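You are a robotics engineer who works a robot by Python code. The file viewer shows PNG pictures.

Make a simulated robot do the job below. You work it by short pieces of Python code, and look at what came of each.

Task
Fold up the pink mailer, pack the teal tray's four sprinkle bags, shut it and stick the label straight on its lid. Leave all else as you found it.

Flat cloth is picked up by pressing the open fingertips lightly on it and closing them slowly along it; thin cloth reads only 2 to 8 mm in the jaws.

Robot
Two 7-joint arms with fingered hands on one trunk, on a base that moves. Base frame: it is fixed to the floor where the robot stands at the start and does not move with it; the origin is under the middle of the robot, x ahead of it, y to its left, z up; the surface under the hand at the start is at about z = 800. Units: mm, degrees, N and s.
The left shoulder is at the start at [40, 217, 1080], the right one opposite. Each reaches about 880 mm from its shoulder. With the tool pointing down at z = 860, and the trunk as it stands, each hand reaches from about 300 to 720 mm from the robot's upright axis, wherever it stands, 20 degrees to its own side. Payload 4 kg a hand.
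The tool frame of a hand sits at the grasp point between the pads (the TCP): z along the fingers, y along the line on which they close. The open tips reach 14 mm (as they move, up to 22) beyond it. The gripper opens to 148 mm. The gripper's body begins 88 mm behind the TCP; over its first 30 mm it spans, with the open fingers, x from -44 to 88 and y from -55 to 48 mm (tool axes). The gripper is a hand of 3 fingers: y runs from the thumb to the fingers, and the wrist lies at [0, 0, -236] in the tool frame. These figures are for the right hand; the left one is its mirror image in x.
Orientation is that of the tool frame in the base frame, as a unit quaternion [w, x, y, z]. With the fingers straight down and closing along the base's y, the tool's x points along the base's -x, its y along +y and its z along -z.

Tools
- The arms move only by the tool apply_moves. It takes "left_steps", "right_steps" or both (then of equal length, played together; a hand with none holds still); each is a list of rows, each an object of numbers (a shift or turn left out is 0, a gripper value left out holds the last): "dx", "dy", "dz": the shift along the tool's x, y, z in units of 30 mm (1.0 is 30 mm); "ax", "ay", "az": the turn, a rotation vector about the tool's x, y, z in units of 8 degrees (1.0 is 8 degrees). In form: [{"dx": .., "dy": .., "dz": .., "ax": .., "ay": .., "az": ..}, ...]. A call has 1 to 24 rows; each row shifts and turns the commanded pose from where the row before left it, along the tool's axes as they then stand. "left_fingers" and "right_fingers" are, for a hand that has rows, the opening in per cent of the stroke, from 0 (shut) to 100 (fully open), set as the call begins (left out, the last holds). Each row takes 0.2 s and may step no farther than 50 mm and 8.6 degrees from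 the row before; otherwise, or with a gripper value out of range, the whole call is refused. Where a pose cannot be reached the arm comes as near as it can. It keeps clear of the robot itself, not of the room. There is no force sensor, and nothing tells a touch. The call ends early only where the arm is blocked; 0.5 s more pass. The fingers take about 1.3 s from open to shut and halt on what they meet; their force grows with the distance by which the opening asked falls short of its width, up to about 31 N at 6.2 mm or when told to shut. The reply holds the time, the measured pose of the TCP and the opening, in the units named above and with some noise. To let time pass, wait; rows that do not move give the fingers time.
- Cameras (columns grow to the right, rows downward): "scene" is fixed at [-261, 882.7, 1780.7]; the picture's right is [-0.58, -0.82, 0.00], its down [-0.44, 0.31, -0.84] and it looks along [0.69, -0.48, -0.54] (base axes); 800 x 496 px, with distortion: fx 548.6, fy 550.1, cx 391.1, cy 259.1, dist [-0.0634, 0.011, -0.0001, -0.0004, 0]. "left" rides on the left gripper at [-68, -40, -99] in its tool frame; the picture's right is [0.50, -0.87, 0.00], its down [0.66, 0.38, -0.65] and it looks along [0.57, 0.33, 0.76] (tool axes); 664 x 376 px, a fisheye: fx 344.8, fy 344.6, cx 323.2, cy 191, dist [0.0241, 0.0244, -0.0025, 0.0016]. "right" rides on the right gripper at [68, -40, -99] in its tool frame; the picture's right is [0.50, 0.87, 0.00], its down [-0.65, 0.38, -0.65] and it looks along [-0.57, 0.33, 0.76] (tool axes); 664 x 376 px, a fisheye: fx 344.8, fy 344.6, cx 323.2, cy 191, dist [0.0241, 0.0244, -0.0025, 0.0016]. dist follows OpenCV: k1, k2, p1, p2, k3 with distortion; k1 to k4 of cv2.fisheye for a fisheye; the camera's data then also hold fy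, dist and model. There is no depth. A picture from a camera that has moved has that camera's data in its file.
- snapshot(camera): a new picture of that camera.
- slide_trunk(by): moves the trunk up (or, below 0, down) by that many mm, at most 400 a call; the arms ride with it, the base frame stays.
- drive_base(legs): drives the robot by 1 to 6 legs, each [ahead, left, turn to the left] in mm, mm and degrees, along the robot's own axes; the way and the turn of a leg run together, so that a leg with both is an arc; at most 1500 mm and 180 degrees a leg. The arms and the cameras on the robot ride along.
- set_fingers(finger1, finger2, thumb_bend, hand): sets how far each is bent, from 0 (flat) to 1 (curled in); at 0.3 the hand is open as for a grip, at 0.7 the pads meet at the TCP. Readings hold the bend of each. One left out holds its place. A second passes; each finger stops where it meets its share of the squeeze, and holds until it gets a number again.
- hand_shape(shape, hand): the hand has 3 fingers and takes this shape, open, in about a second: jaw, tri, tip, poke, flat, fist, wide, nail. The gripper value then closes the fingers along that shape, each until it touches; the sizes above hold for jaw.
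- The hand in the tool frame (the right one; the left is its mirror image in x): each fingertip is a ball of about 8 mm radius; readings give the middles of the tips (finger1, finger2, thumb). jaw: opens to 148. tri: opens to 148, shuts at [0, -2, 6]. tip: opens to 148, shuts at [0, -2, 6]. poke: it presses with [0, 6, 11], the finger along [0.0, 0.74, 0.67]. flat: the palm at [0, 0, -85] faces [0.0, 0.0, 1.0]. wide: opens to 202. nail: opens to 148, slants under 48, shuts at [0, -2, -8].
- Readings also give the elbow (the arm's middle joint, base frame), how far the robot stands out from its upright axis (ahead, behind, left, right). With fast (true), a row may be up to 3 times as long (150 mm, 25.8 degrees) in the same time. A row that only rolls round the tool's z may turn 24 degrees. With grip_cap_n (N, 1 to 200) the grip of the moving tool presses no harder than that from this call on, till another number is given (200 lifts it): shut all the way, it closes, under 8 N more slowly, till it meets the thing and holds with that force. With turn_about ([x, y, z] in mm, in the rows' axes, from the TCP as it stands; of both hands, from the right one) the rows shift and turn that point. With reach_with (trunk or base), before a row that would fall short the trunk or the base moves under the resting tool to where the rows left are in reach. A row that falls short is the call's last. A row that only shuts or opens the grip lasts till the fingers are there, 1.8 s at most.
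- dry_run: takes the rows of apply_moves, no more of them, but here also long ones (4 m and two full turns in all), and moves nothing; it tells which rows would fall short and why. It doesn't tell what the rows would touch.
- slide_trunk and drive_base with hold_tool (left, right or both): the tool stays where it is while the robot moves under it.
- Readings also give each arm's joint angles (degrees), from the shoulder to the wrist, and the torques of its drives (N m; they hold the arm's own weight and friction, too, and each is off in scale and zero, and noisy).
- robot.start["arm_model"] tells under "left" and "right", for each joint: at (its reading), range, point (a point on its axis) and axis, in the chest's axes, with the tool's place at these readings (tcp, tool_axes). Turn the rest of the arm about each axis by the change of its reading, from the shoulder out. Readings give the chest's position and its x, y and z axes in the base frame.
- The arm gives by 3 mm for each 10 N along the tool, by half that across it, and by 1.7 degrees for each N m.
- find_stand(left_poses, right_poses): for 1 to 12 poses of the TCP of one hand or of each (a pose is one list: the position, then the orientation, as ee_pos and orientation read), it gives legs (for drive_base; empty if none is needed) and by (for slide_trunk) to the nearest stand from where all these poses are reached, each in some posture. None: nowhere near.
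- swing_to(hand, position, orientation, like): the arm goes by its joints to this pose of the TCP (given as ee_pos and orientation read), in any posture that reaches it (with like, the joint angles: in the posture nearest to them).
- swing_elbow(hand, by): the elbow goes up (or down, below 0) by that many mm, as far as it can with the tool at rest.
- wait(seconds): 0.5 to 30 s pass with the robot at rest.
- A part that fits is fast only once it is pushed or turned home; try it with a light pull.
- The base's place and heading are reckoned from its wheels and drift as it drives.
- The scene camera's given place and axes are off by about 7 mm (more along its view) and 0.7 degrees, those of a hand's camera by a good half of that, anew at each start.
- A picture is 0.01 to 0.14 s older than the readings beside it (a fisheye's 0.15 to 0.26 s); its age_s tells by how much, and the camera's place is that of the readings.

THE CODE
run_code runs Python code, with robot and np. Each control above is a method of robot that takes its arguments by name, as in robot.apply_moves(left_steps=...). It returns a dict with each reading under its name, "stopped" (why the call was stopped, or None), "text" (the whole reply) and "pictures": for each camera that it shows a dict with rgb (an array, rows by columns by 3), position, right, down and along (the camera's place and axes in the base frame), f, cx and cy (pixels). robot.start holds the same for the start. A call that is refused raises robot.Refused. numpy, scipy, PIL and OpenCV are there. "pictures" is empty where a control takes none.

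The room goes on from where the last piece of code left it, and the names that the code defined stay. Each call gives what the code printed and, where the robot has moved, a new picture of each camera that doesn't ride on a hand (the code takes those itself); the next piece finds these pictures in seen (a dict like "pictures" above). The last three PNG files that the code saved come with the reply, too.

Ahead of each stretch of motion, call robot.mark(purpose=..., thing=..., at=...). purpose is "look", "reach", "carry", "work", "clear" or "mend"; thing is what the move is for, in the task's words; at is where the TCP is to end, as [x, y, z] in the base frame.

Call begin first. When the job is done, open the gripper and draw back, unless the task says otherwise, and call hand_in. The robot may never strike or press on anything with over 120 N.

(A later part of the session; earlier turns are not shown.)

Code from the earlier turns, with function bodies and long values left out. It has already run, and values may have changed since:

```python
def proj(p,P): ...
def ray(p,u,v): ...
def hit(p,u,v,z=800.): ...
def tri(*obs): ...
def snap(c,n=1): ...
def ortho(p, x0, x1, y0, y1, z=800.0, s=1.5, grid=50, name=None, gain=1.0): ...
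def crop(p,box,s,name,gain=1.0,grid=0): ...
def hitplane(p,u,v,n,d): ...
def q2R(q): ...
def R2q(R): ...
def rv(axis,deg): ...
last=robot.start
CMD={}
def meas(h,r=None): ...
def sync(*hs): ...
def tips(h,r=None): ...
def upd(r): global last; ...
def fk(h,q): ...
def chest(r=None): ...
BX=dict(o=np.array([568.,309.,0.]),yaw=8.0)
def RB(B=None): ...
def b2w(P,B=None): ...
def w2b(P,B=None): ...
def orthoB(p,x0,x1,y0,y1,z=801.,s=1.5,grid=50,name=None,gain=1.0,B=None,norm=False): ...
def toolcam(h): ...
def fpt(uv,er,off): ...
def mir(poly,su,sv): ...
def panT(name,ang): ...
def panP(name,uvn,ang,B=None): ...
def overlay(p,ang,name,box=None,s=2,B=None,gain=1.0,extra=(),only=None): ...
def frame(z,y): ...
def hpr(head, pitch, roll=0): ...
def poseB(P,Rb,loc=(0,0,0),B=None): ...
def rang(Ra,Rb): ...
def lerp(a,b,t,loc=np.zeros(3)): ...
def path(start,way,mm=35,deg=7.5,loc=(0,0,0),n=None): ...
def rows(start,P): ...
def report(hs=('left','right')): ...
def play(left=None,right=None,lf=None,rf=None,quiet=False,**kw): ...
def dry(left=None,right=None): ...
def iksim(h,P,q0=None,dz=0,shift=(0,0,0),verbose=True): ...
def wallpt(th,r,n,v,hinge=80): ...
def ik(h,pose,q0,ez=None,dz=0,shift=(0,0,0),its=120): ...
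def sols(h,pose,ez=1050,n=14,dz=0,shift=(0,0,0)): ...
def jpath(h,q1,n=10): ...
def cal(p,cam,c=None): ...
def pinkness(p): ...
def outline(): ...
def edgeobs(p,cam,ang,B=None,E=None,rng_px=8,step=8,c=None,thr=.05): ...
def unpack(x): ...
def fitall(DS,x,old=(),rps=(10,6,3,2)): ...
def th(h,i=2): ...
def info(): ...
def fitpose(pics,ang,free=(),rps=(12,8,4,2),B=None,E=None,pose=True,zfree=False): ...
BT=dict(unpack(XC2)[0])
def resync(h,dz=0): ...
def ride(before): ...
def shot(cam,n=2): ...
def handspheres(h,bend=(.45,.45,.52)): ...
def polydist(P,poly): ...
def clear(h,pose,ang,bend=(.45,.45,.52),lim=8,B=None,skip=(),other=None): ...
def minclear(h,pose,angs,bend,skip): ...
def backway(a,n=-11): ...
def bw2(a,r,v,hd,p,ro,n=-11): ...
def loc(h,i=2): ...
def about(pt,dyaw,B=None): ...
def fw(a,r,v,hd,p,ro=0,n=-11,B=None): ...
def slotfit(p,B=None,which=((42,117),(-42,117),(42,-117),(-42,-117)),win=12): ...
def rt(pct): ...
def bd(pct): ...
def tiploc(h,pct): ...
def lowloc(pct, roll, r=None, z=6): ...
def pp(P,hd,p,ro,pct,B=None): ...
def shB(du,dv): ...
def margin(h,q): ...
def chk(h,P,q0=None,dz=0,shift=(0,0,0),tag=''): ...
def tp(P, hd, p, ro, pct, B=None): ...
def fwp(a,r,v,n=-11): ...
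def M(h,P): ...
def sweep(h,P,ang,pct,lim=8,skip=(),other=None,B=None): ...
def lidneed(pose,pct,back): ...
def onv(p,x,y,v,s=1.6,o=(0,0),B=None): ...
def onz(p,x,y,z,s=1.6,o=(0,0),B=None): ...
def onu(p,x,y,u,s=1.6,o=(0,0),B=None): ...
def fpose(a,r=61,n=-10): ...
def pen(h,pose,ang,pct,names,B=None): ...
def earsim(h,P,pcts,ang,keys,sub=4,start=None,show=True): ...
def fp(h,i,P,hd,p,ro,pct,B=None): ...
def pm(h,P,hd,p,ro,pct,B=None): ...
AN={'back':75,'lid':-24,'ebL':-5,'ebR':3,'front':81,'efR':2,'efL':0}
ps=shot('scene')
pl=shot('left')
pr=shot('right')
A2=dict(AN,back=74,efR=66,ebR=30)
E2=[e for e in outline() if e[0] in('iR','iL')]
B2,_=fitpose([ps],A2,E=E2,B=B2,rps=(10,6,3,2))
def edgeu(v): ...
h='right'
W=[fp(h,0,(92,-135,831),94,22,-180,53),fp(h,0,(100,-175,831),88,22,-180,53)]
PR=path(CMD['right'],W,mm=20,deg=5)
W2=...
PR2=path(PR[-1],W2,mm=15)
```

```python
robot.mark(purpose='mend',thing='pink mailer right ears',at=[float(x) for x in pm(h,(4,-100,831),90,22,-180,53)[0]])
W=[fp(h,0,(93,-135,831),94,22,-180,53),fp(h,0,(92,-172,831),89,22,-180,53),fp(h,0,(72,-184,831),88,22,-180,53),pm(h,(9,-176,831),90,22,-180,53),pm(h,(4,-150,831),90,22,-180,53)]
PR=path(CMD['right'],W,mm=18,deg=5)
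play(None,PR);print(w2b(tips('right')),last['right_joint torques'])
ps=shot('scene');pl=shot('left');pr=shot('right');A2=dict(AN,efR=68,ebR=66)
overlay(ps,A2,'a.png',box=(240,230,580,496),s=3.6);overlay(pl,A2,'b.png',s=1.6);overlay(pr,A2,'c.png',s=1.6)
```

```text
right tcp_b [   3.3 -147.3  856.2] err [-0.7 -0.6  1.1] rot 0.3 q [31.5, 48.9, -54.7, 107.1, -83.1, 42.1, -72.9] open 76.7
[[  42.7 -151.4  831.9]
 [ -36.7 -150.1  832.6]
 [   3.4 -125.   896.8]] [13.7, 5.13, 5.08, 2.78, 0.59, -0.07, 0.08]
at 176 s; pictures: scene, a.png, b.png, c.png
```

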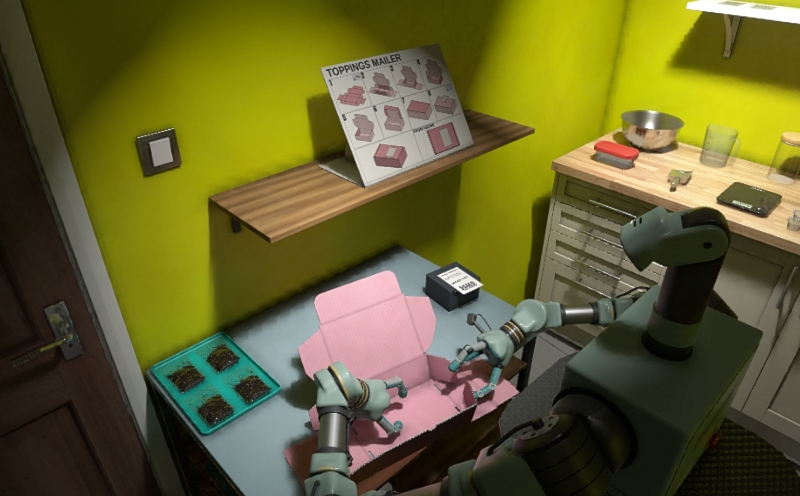

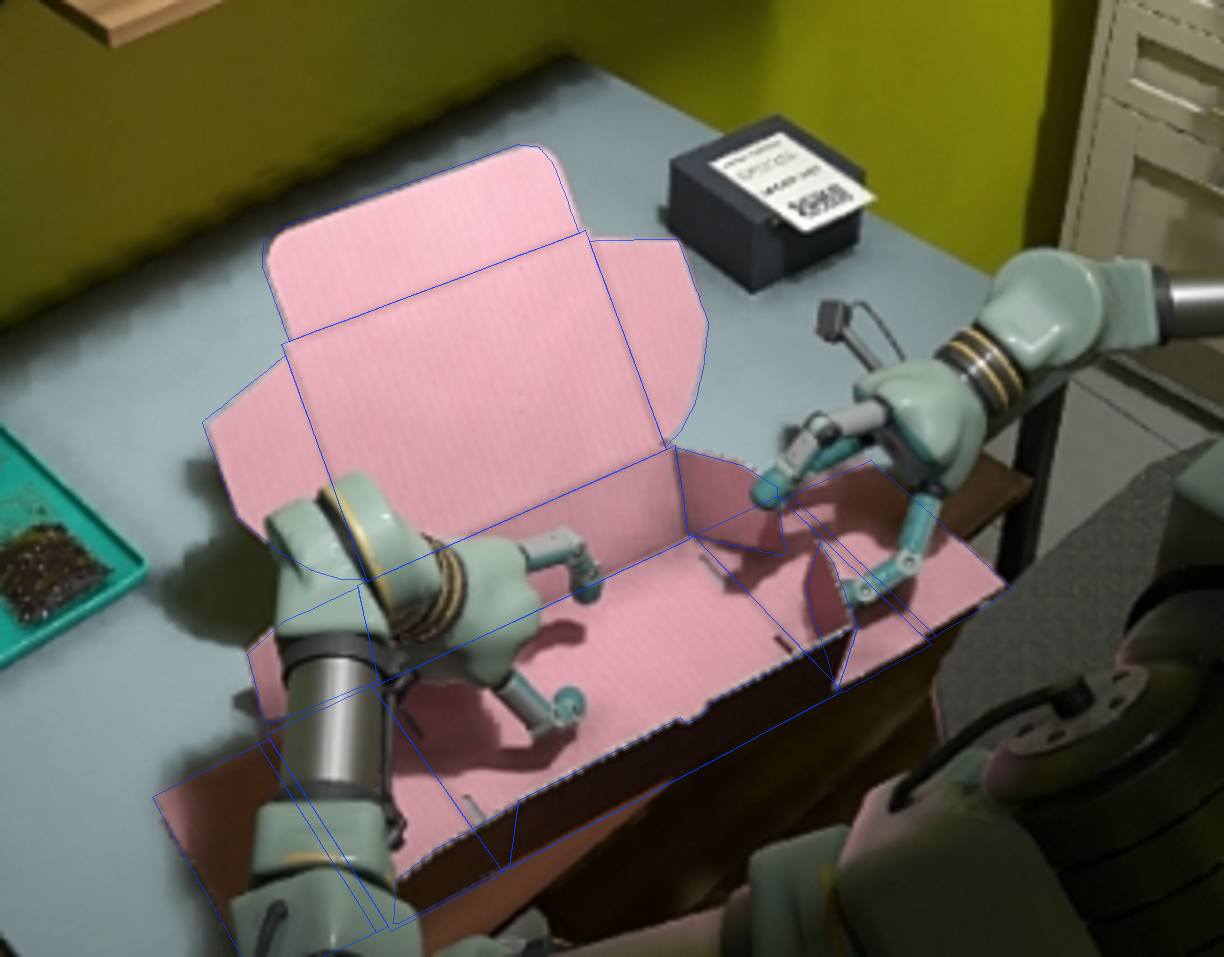

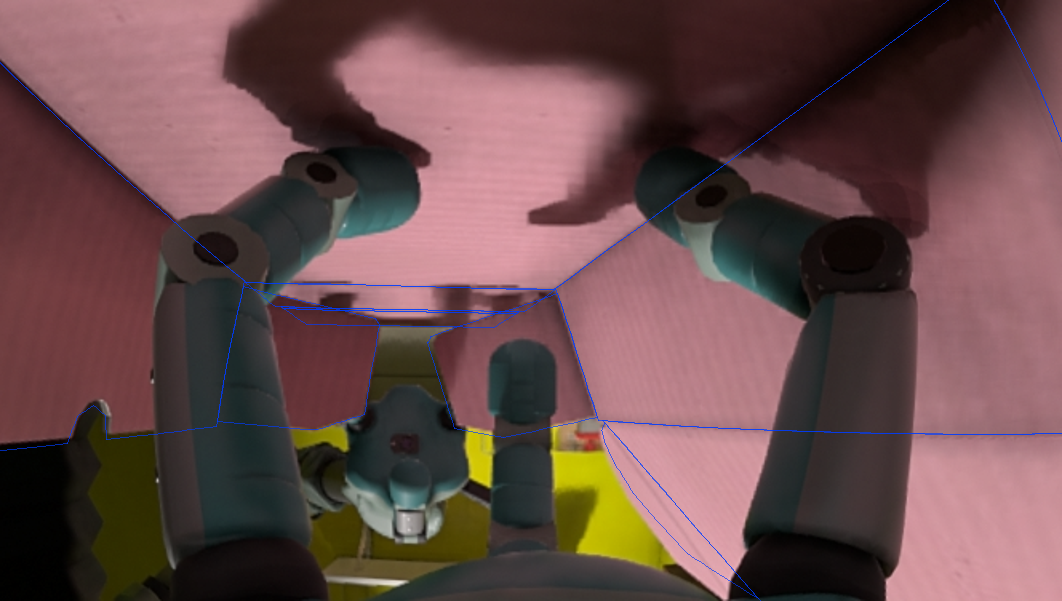

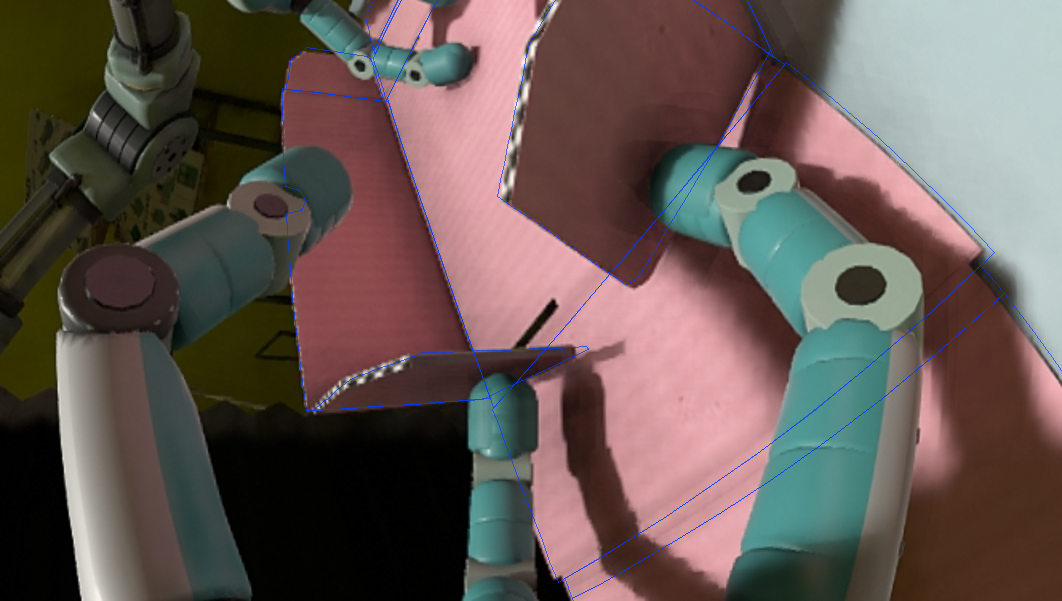

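```python
robot.mark(purpose='work',thing='pink mailer right ears',at=[float(x) for x in pm(h,(4,-92,829),90,22,-180,53)[0]])
PR=path(CMD['right'],[pm(h,(4,-92,829),90,22,-180,53)],mm=13)
play(None,PR);print(w2b(tips('right')),last['right_joint torques'])
ps=shot('scene');pl=shot('left');pr=shot('right');A2=dict(AN,efR=130,ebR=132)
overlay(ps,A2,'a.png',box=(240,230,580,496),s=3.6);overlay(pl,A2,'b.png',s=1.6);overlay(pr,A2,'c.png',s=1.6)
```

```text
right tcp_b [  5.2 -89.  854.9] err [ 1.2 -0.3  1.8] rot 0.3 q [36.6, 42.1, -60.7, 105.6, -91.1, 38.1, -62.3] open 76.1
[[ 44.  -91.7 830.7]
 [-34.8 -91.9 831.4]
 [  5.3 -66.7 895.5]] [14.93, 3.54, 5.22, 3.58, 0.4, -0.49, 0.05]
at 178 s; pictures: scene, a.png, b.png, c.png
```

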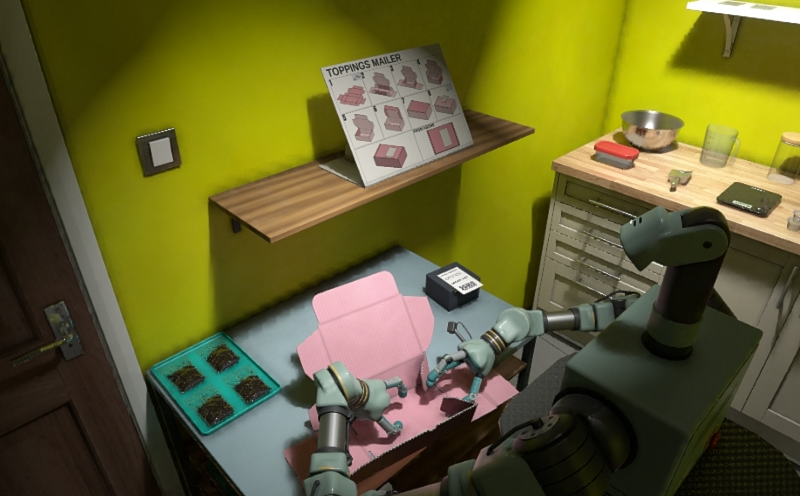

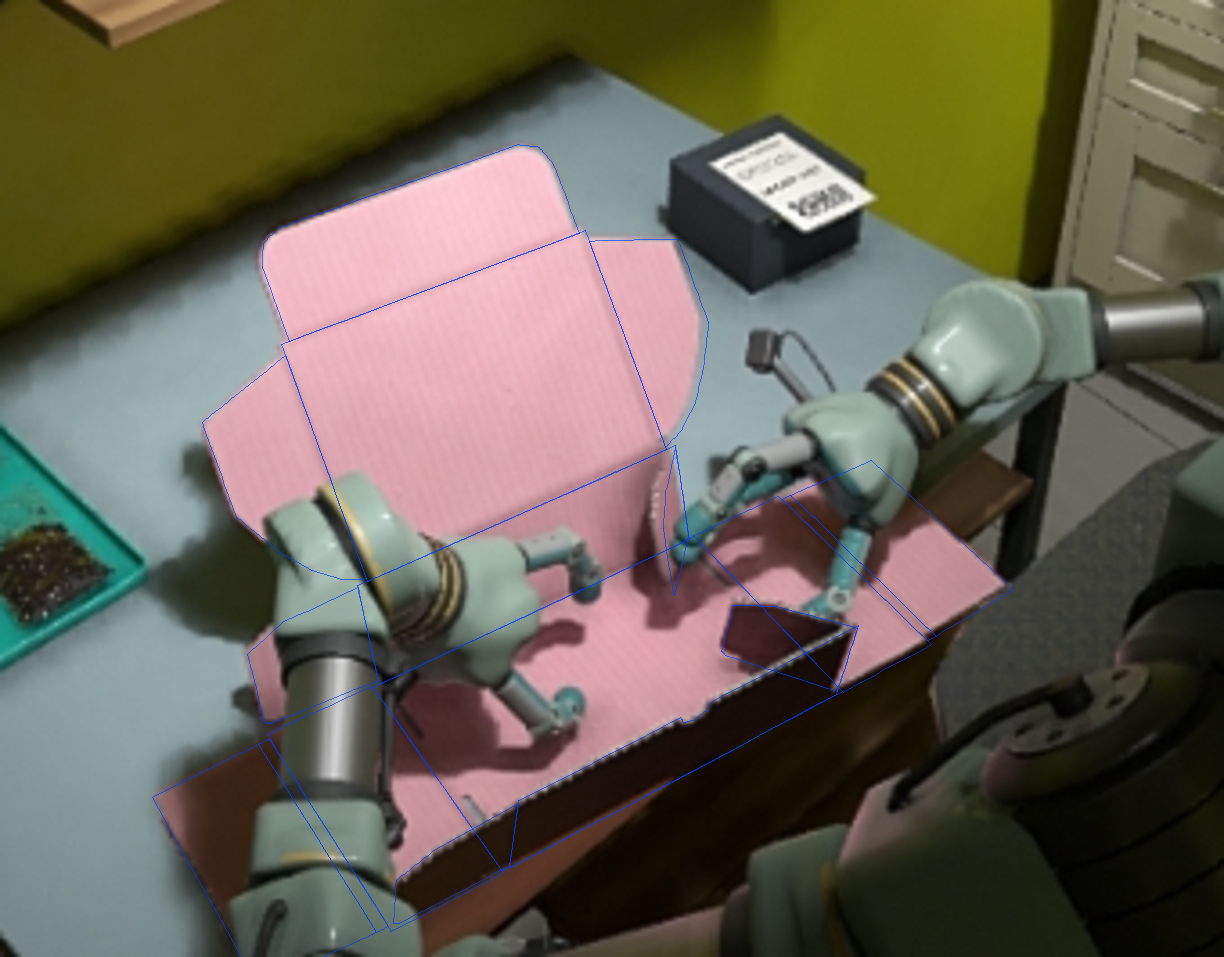

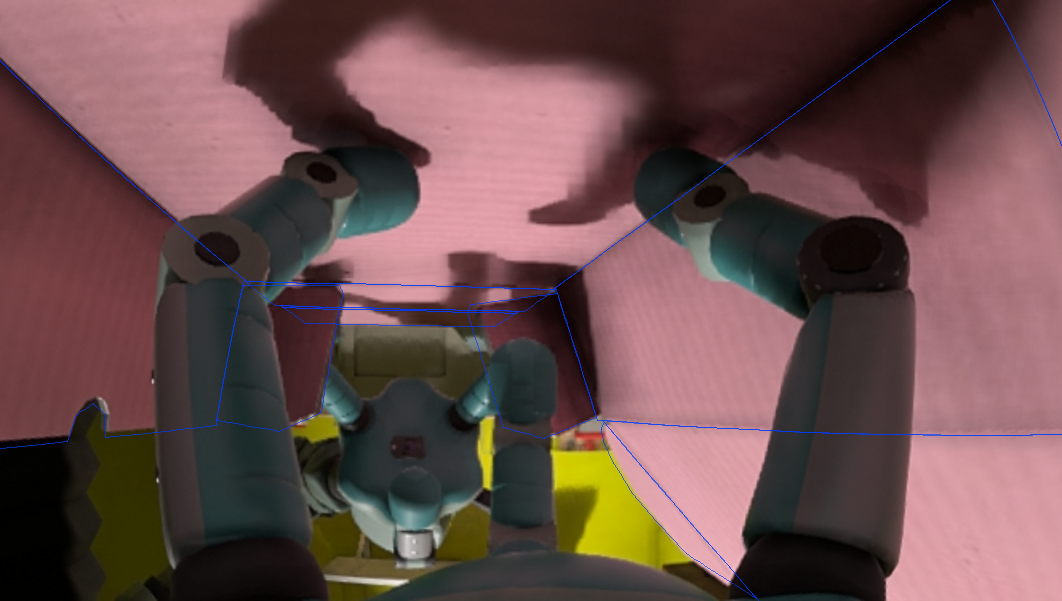

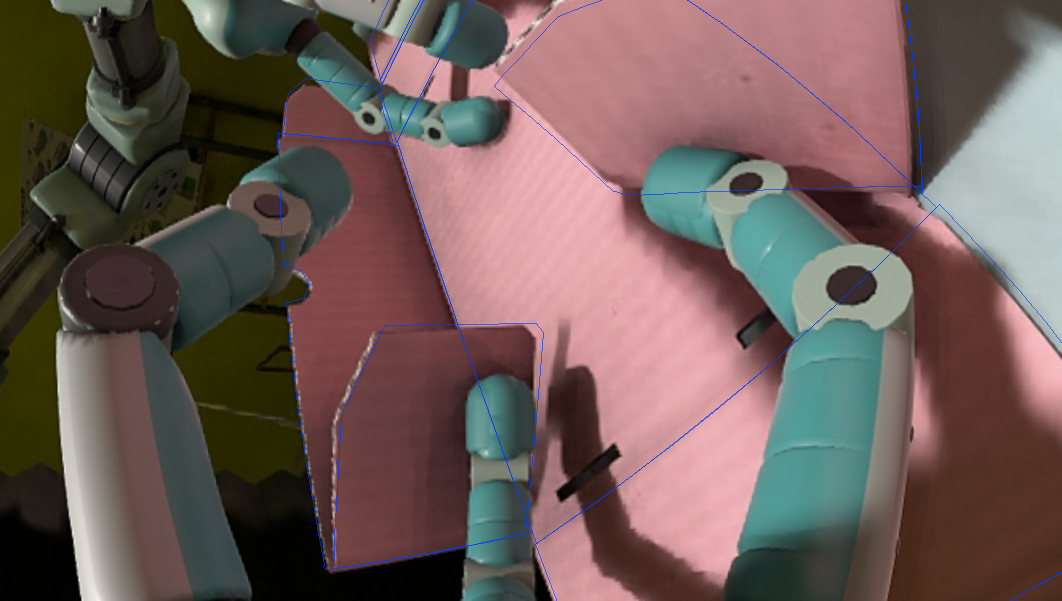

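```python
play(None,[pm(h,(4,-84,830),90,22,-180,53)],grip_cap_n=200);print(w2b(tips('right')),last['right_joint torques'])
upd(robot.wait(seconds=5));print(last['right_joint torques'])
pr=shot('right');overlay(pr,dict(AN,efR=138,ebR=140),'b.png',s=1.6)
robot.mark(purpose='reach',thing='pink mailer right side wall',at=[float(x) for x in pm(h,(-24,-256,786),90,15,-180,34)[0]])
PR=path(CMD['right'],[pm(h,(4,-200,834),90,20,-180,53)],mm=25)
play(None,PR)
ps=shot('scene');pl=shot('left');pr=shot('right');A2=dict(AN,efR=80,ebR=80)
overlay(ps,A2,'a.png',box=(240,230,580,496),s=3.6);overlay(pr,A2,'c.png',s=1.6)
```

```text
right tcp_b [  4.6 -82.2 854.9] err [ 0.6 -1.5  0.8] rot 0.3 q [37.1, 41.2, -61.3, 105.5, -92.6, 37.7, -60.4] open 76.9
[[ 45.5 -85.9 830.5]
 [-36.5 -85.  831. ]
 [  4.7 -59.9 895.5]] [15.41, 3.5, 4.68, 3.0, 0.42, -0.48, 0.16]
[14.88, 3.8, 5.27, 2.69, 0.38, -0.4, 0.04]
right tcp_b [   4.5 -198.7  859.7] err [ 0.5 -1.1  1.5] rot 0.5 q [26.4, 54.4, -49.1, 105.5, -71.7, 46.3, -87.1] open 76.9
at 185 s; pictures: scene, b.png, a.png, c.png
```

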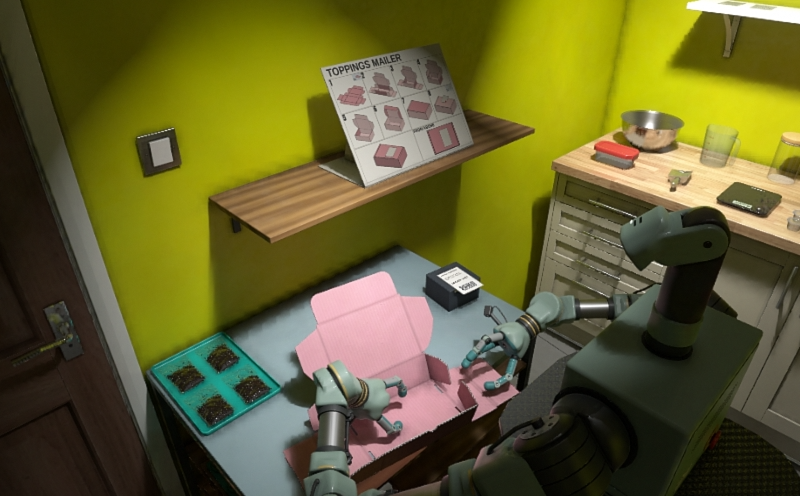

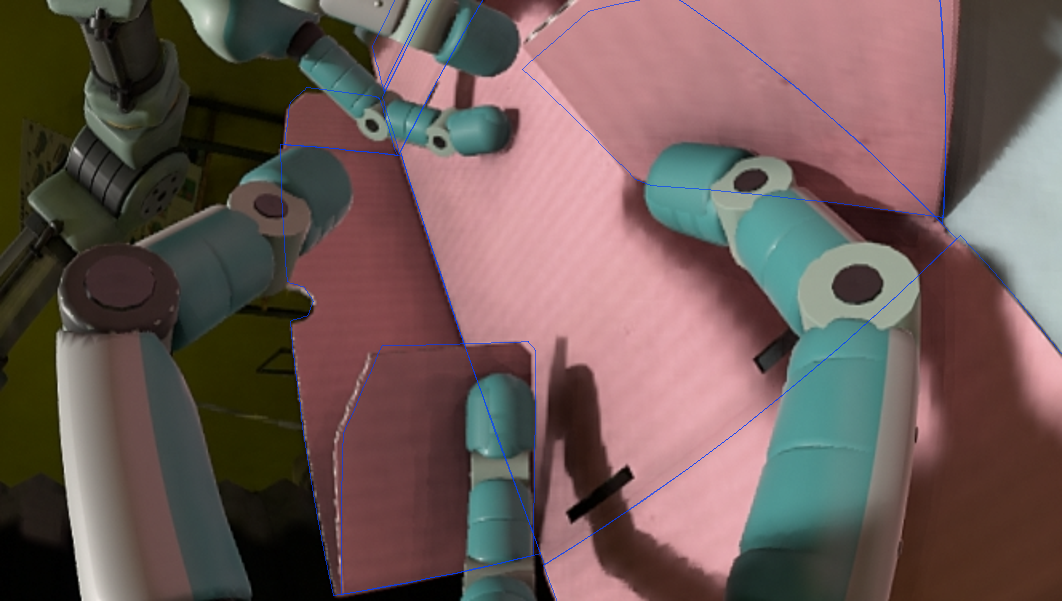

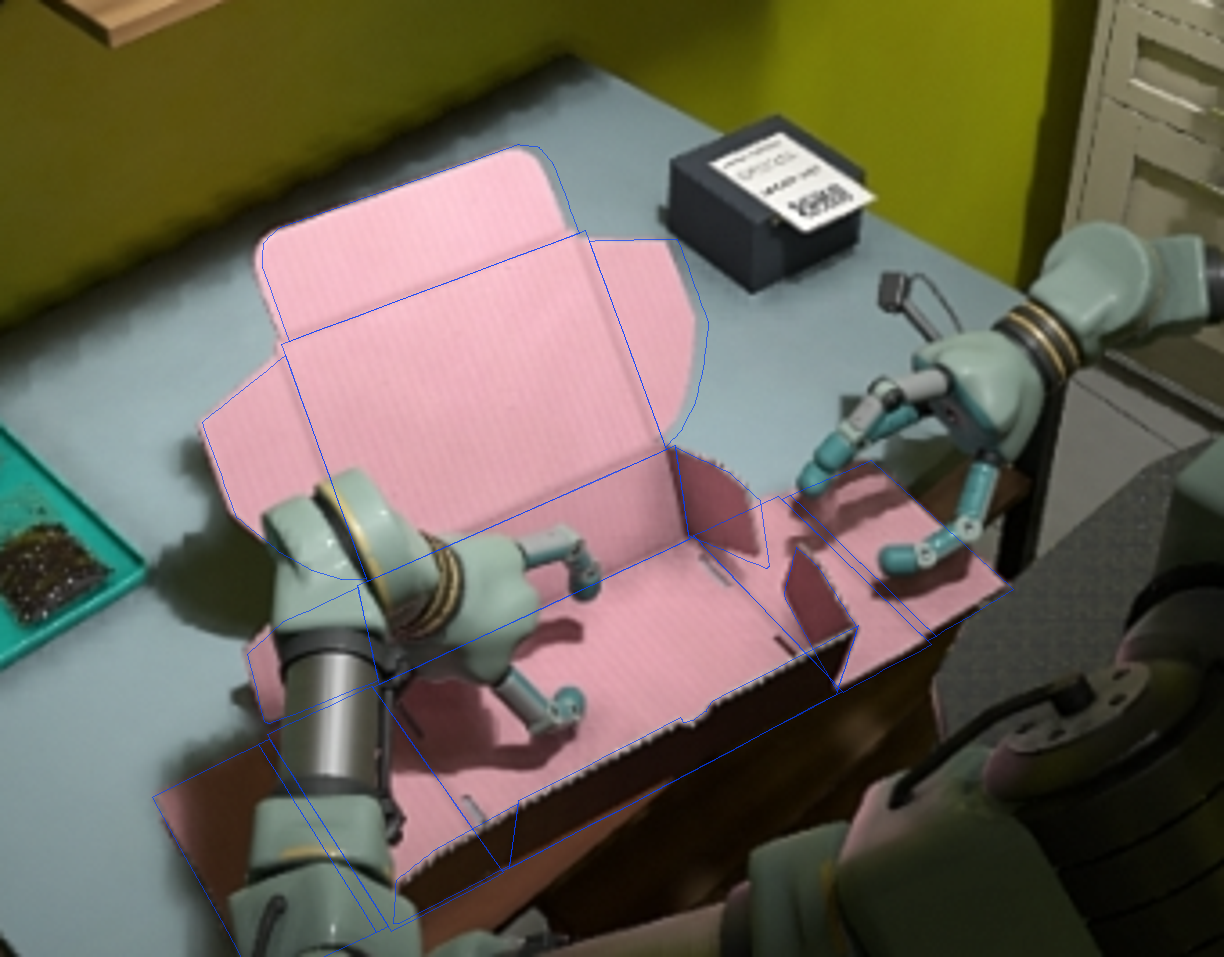

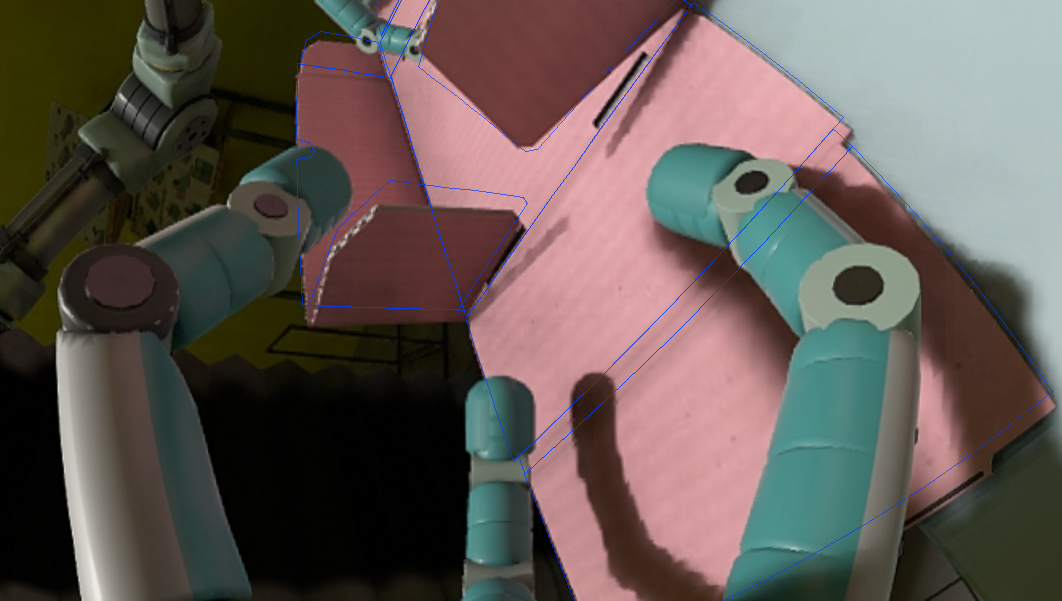

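```python
AN.update(back=70.5,front=77,efR=78,ebR=84)
src='''
PC=34
def arcp(h,a,r,c,p,n=-10):
    t=np.radians(a);return pm(h,(c,-124.5-r*np.cos(t)+n*np.sin(t),801+r*np.sin(t)+n*np.cos(t)),90,p,-180,PC)
def rollp(h,phi,d,c=0,vp=-135.5,pmax=90):
    f=np.radians(phi);H=np.array([-124.5,874])+7.5*np.array([np.sin(f/2),np.cos(f/2)])
    T=H+d*np.array([np.sin(f),np.cos(f)])+9.5*np.array([-np.cos(f),np.sin(f)])
    p=min(pmax,np.degrees(np.arcsin(np.clip((T[0]-vp)/(1.5*rt(PC)),-1,1))))
    return fp(h,2,(c,T[0],T[1]),90,p,-180,PC),p
'''
open('lib6.py','w').write(src);exec(src)
h='right'
Pa=path(CMD[h],[pm(h,(-14,-280,830),90,16,-180,PC),pm(h,(-22,-299,812),90,15,-180,PC),pm(h,(-24,-297,785),90,15,-180,PC),pm(h,(-24,-254,785),90,15,-180,PC)],mm=24)
sweep(h,Pa,AN,PC,lim=8);q=chk(h,Pa)
aa=[2,12,24,36,48,60,72]
Pb=[arcp(h,a,128,np.interp(a,[8,40],[-24,0]),np.interp(a,[0,70],[15,0])) for a in aa]
sweep(h,Pb,[dict(AN,oR=a) for a in aa],PC,lim=8);q=chk(h,Pb,q)
Pc=[arcp(h,a,r,0,0) for a,r in((79,108),(84,88),(87,70),(89,61))];q=chk(h,Pc,q)
RL=[(10,30),(20,30),(30,29),(40,28),(50,27),(60,27),(70,27),(80,28),(90,29),(105,29),(120,30),(135,34),(148,41),(156,50),(160,58)]
Pd=[]
for ph,d in RL:
    ps_,p=rollp(h,ph,d);Pd.append(ps_)
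    a=dict(AN,oR=90,sR=ph/2,iR=ph/2,back=84,front=84,efR=90,ebR=90)
    print(ph,round(p),w2b(ps_[0]+ps_[1]@lowloc(PC,-180)).round(),clear(h,ps_,a,bd(PC),lim=6,other=meas('left')+(bd(42),)))
q=chk(h,path(Pc[-1],Pd),q)
```

```text
right 8 {'f12~iR': (5, 7), 'f1T~iR': (7, 6), 'f22~iR': (5, 7), 'f2T~iR': (7, 6), 'f11~iR': (6, 7), 'f21~iR': (6, 7)}
 right n 8 worst 0.0 marg 41 qend [   8.   50.  -31.   95.  -69.   62. -112.] elb [-255. -618.  946.] minelbz 946
right 7 {'f11~iR': (1, 0), 'f12~iR': (-1, 0), 'f1T~iR': (1, 0), 'f21~iR': (1, 0), 'f22~iR': (-1, 0), 'f2T~iR': (1, 0)}
 right n 7 worst 0.0 marg 39 qend [ 13.  42. -25. 105. -69.  60. -96.] elb [-228. -576.  921.] minelbz 921
 right n 4 worst 0.0 marg 41 qend [  13.   34.  -28.   96.  -72.   61. -104.] elb [-231. -535.  892.] minelbz 892
10 9 [  -0. -136.  863.] {'f1T~oR': 2, 'f2T~oR': 2, 'th2~iR': 5, 'thT~iR': 1}
20 16 [   0. -135.  865.] {'f1T~oR': 2, 'f2T~oR': 2, 'f1T~sR': 5, 'f2T~sR': 5, 'th2~iR': 5, 'thT~iR': 1}
30 23 [   0. -135.  865.] {'f1T~oR': 2, 'f2T~oR': 2, 'f1T~sR': 5, 'f2T~sR': 5, 'th2~iR': 6, 'thT~iR': 1}
40 29 [   0. -136.  865.] {'f1T~oR': 2, 'f2T~oR': 2, 'f1T~sR': 5, 'f2T~sR': 5, 'th2~iR': 6, 'thT~iR': 1}
50 35 [   0. -136.  865.] {'f1T~oR': 2, 'f2T~oR': 2, 'f1T~sR': 5, 'f2T~sR': 5, 'thT~iR': 1}
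60 42 [   0. -136.  865.] {'f1T~oR': 2, 'f2T~oR': 2, 'f1T~sR': 5, 'f2T~sR': 5, 'thT~iR': 1}
70 49 [   0. -136.  866.] {'f12~oR': 6, 'f1T~oR': 2, 'f22~oR': 6, 'f2T~oR': 2, 'f1T~sR': 5, 'f2T~sR': 5, 'thT~iR': 1}
80 57 [  -0. -136.  867.] {'f12~oR': 5, 'f1T~oR': 2, 'f22~oR': 5, 'f2T~oR': 2, 'f12~sR': 6, 'f1T~sR': 4, 'f22~sR': 6, 'f2T~sR': 4, 'thT~iR': 1}
90 66 [   0. -136.  868.] {'f12~oR': 5, 'f1T~oR': 2, 'f22~oR': 5, 'f2T~oR': 2, 'f12~sR': 5, 'f1T~sR': 3, 'f22~sR': 5, 'f2T~sR': 3, 'thT~iR': 1}
105 72 [  -0. -136.  865.] {'f12~oR': 4, 'f1T~oR': 2, 'f22~oR': 4, 'f2T~oR': 2, 'f12~sR': 4, 'f1T~sR': 5, 'f22~sR': 4, 'f2T~sR': 5, 'thT~iR': 1}
120 76 [   0. -136.  859.] {'f12~oR': 4, 'f1T~oR': 2, 'f22~oR': 4, 'f2T~oR': 2, 'thT~iR': 1}
135 78 [  -0. -136.  849.] {'f12~oR': 3, 'f1T~oR': 2, 'f22~oR': 3, 'f2T~oR': 2, 'th2~iR': 5, 'thT~iR': 1}
148 75 [  -0. -136.  833.] {'f12~oR': 4, 'f1T~oR': 2, 'f22~oR': 4, 'f2T~oR': 2, 'th2~iR': 4, 'thT~iR': 1}
156 72 [   0. -136.  819.] {'f12~oR': 4, 'f1T~oR': 2, 'f22~oR': 4, 'f2T~oR': 2, 'th2~iR': 3, 'thT~iR': 1}
160 71 [  -0. -136.  808.] {'f1T~floor': 4, 'f2T~floor': 4, 'f12~oR': 4, 'f1T~oR': 2, 'f22~oR': 4, 'f2T~oR': 2, 'th2~iR': 2, 'thT~iR': 1, 'f12~table': 5, 'f1T~table': 1}
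 right n 12 worst 0.0 marg 27 qend [  78.   31. -102.  110. -126.   69.  -16.] elb [ -19. -466. 1114.] minelbz 910
at 185 s; pictures: none, as the robot has not moved
```

```python
print('counter',hit(ps,553,163,900),hit(ps,740,240,900),'elbow',b2w([-255,-618,946]))
play(None,Pa,rf=PC);print(w2b(tips('right')),last['right_joint torques'])
ps=shot('scene');pr=shot('right')
overlay(ps,AN,'a.png',box=(240,230,580,496),s=3.6);overlay(pr,AN,'c.png',s=1.6)
```

```text
counter [1076.9 -881.6  900. ] [ 308.7 -897.7  900. ] elbow [ 123.1 -249.   946. ]
right tcp_b [ -26.7 -255.5  801.5] err [-2.7  0.  -1.1] rot 0.5 q [10.9, 54.4, -40.2, 95.8, -58.9, 55.8, -115.7] open 50.3
[[   2.7 -254.6  783.4]
 [ -54.7 -253.5  783.4]
 [ -26.8 -241.3  832.7]] [8.91, 8.55, 4.98, 2.88, 0.74, 0.37, 0.06]
at 188 s; pictures: scene, a.png, c.png
```

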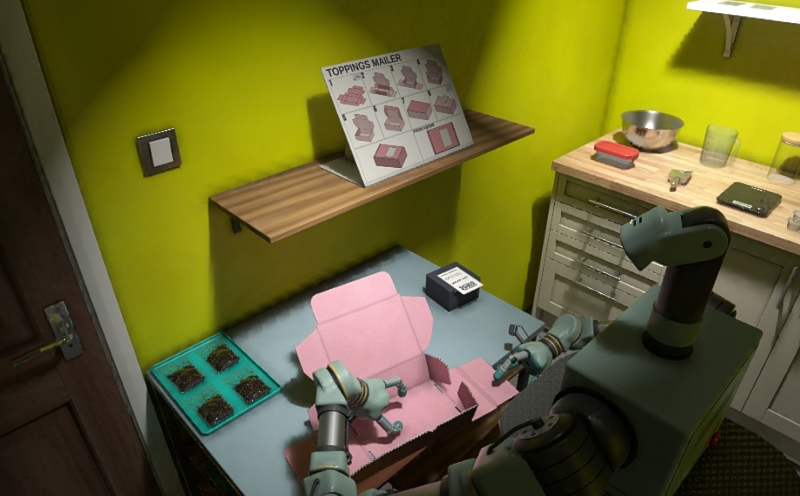

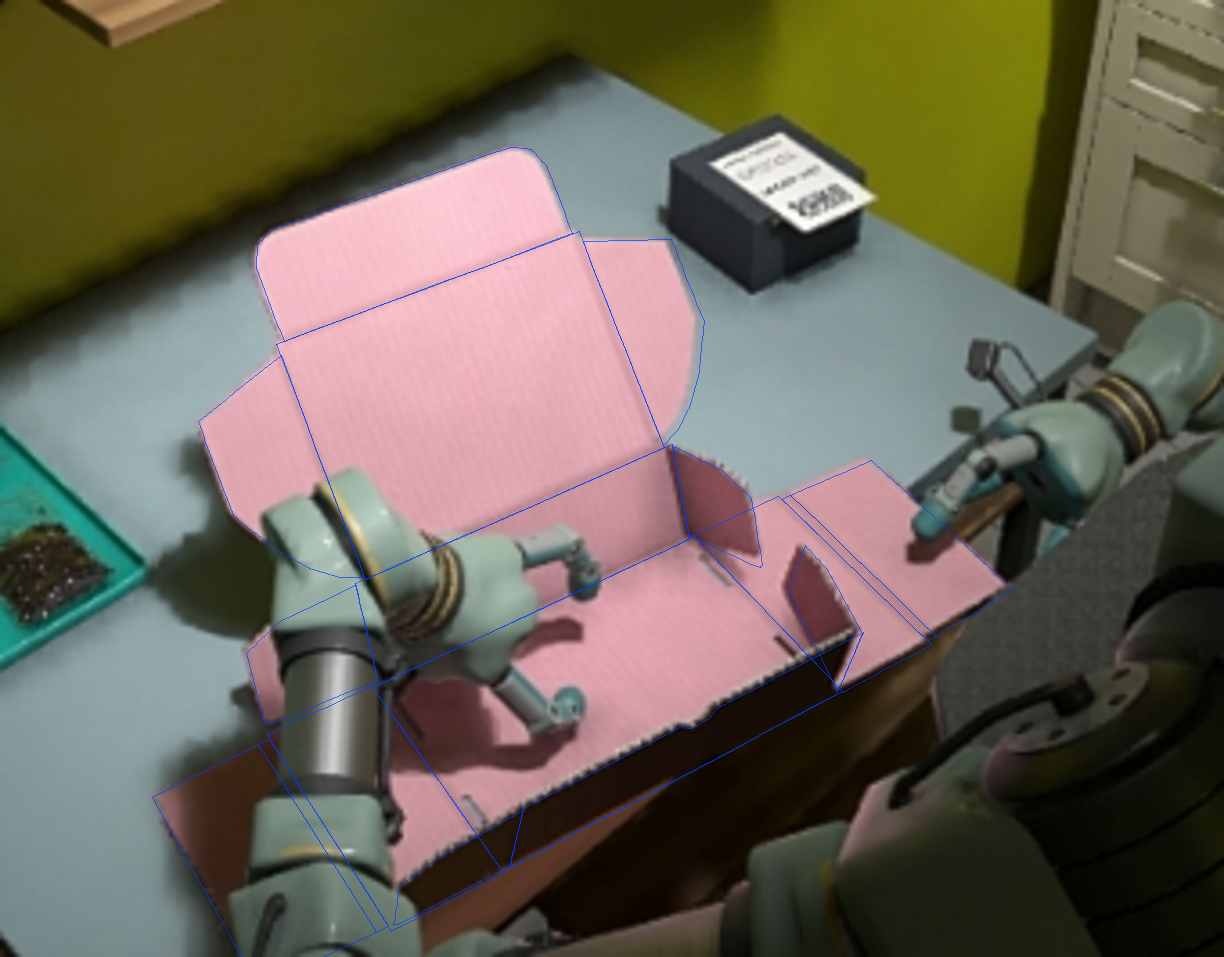

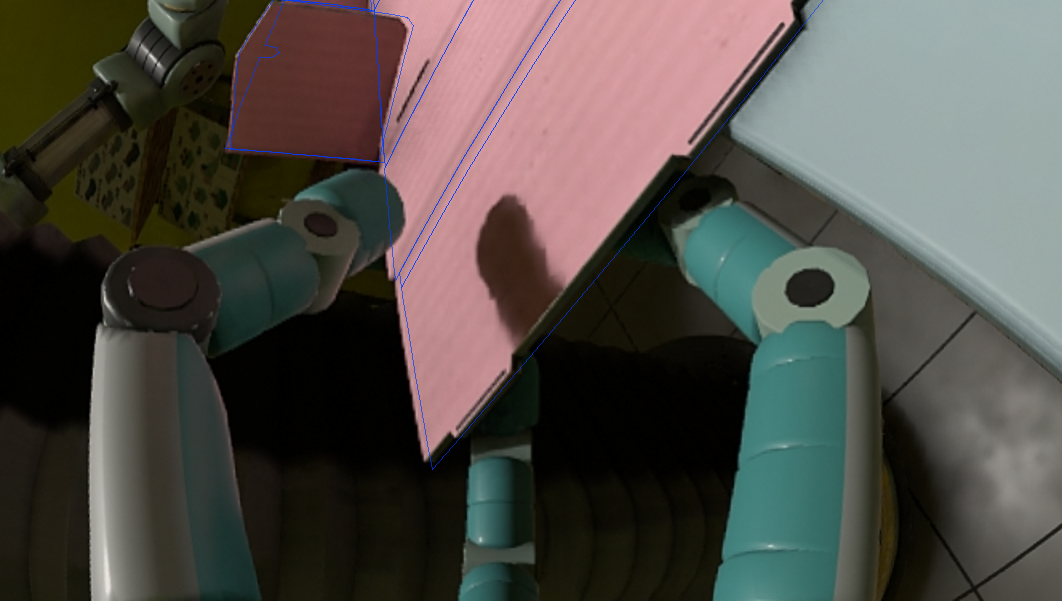

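```python
robot.mark(purpose='work',thing='pink mailer right side wall',at=[float(x) for x in rollp(h,90,29)[0][0]])
aa=[3,13,24,36,48,60,72]
Pb=[arcp(h,a,np.interp(a,[0,72],[127,122]),np.interp(a,[8,40],[-24,0]),np.interp(a,[0,70],[15,0])) for a in aa]
play(None,Pb);print(w2b(tips('right')),last['right_joint torques'])
ps=shot('scene');pl=shot('left');pr=shot('right');A2=dict(AN,oR=62,sR=12,iR=12)
overlay(ps,A2,'a.png',box=(240,230,580,496),s=3.6);overlay(pl,A2,'b.png',s=1.6);overlay(pr,A2,'c.png',s=1.6)
```

```text
right tcp_b [  -2.9 -178.4  931.1] err [-2.9 -0.7  0.6] rot 0.5 q [18.8, 49.3, -38.3, 105.9, -52.7, 49.2, -103.9] open 49.9
[[  26.5 -172.9  913.8]
 [ -31.  -172.2  915.1]
 [  -3.  -172.7  964.9]] [11.44, 6.59, 5.15, 3.35, 0.8, 0.33, 0.03]
at 190 s; pictures: scene, a.png, b.png, c.png
```

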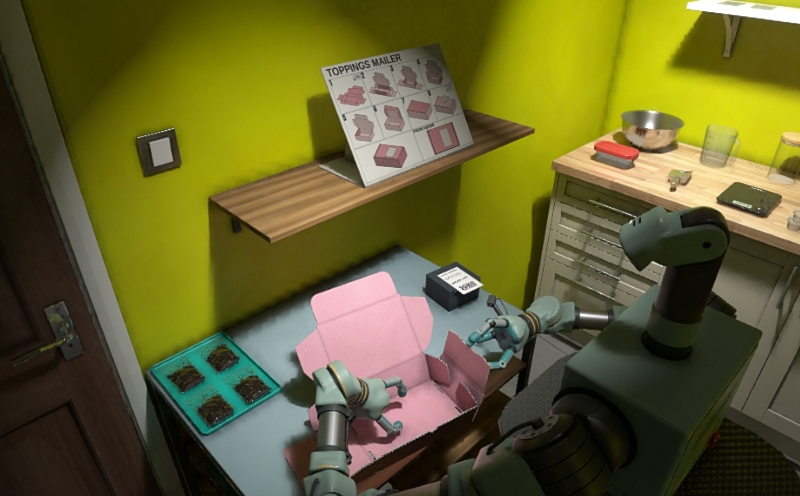

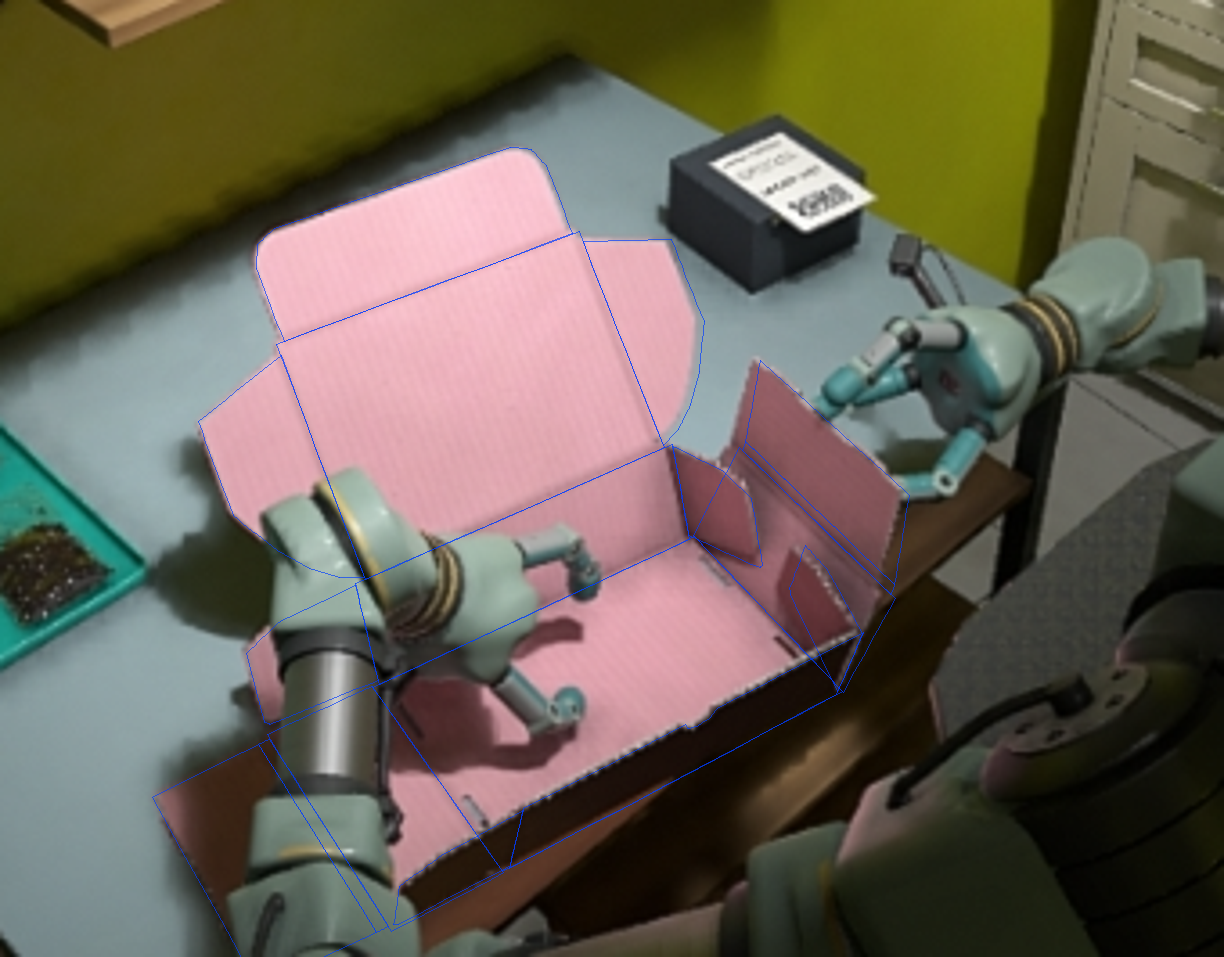

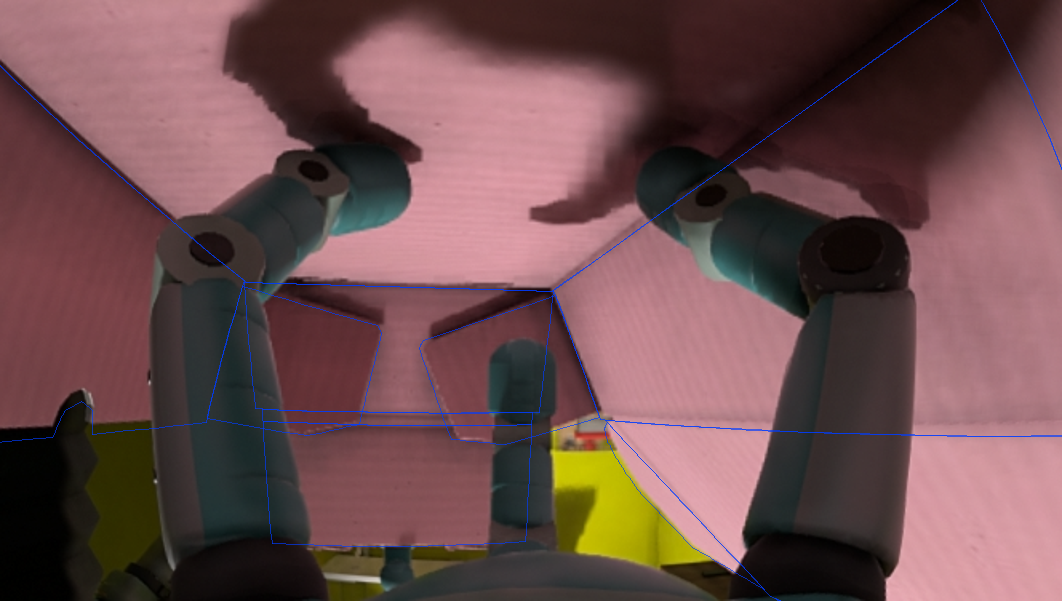

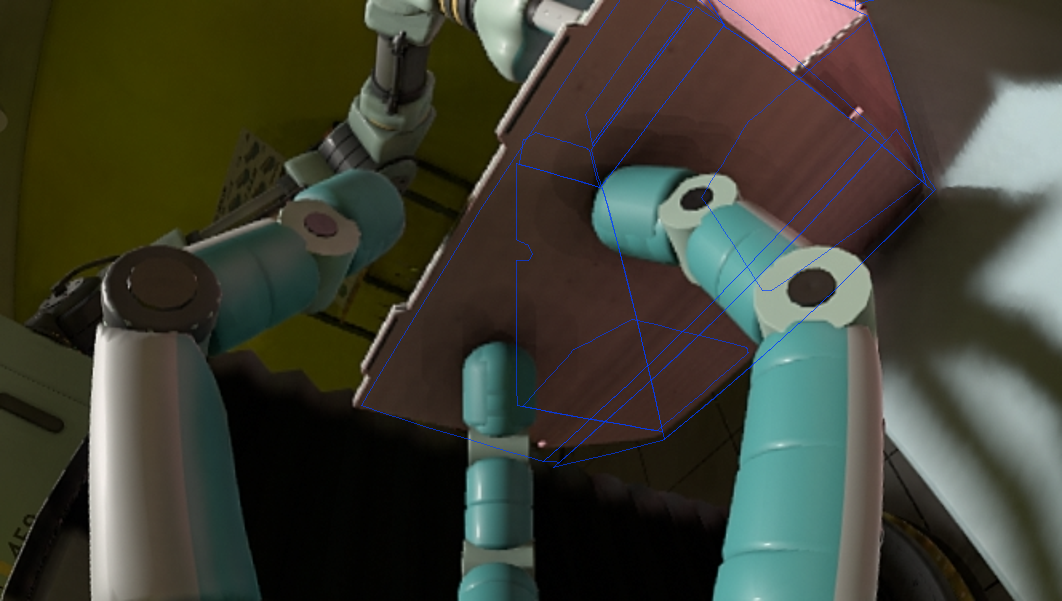

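```python
Pc=[arcp(h,a,r,2,0) for a,r in((79,110),(83,96),(86,82),(88,70),(89.5,60))]
Pd=[rollp(h,ph,d,2,vp=-135)[0] for ph,d in((8,29),(17,28),(26,27),(36,26),(46,25),(56,25))]
for a,b in zip(Pc[-1:]+Pd[:-1],Pd):print(round(rang(a[1],b[1]),1),end=' ')
play(None,Pc+Pd);print(w2b(tips('right')),last['right_joint torques'],last['text'][:200])
ps=shot('scene');pl=shot('left');pr=shot('right');A2=dict(AN,oR=90,sR=28,iR=28,efR=92,ebR=95)
overlay(ps,A2,'a.png',box=(340,280,540,450),s=6);overlay(pl,A2,'b.png',s=1.6);overlay(pr,A2,'c.png',s=1.6)
```

```text
6.5 5.9 5.7 6.1 5.7 6.4 right tcp_b [   2.7 -130.9  882.7] err [ 0.7 -0.9  3.4] rot 0.5 q [53.6, 50.4, -74.0, 116.0, -105.5, 43.2, -38.8] open 50.4
[[  31.8 -135.3  866.1]
 [ -26.5 -136.4  864.9]
 [   2.6 -105.9  907. ]] [14.15, 3.59, 4.29, 1.91, 0.01, -0.02, 0.05] time_s: 192.4
left_ee_pos: [444.6, 377.6, 829.7]
left_orientation: [0.279, 0.847, -0.41, 0.194]
left_opening: 62.6
left_shape: jaw
left_bend: [0.53, 0.53, 0.53]
left_fingertips: [[-34.7, 20.7, 5.9], [
at 192 s; pictures: scene, a.png, b.png, c.png
```

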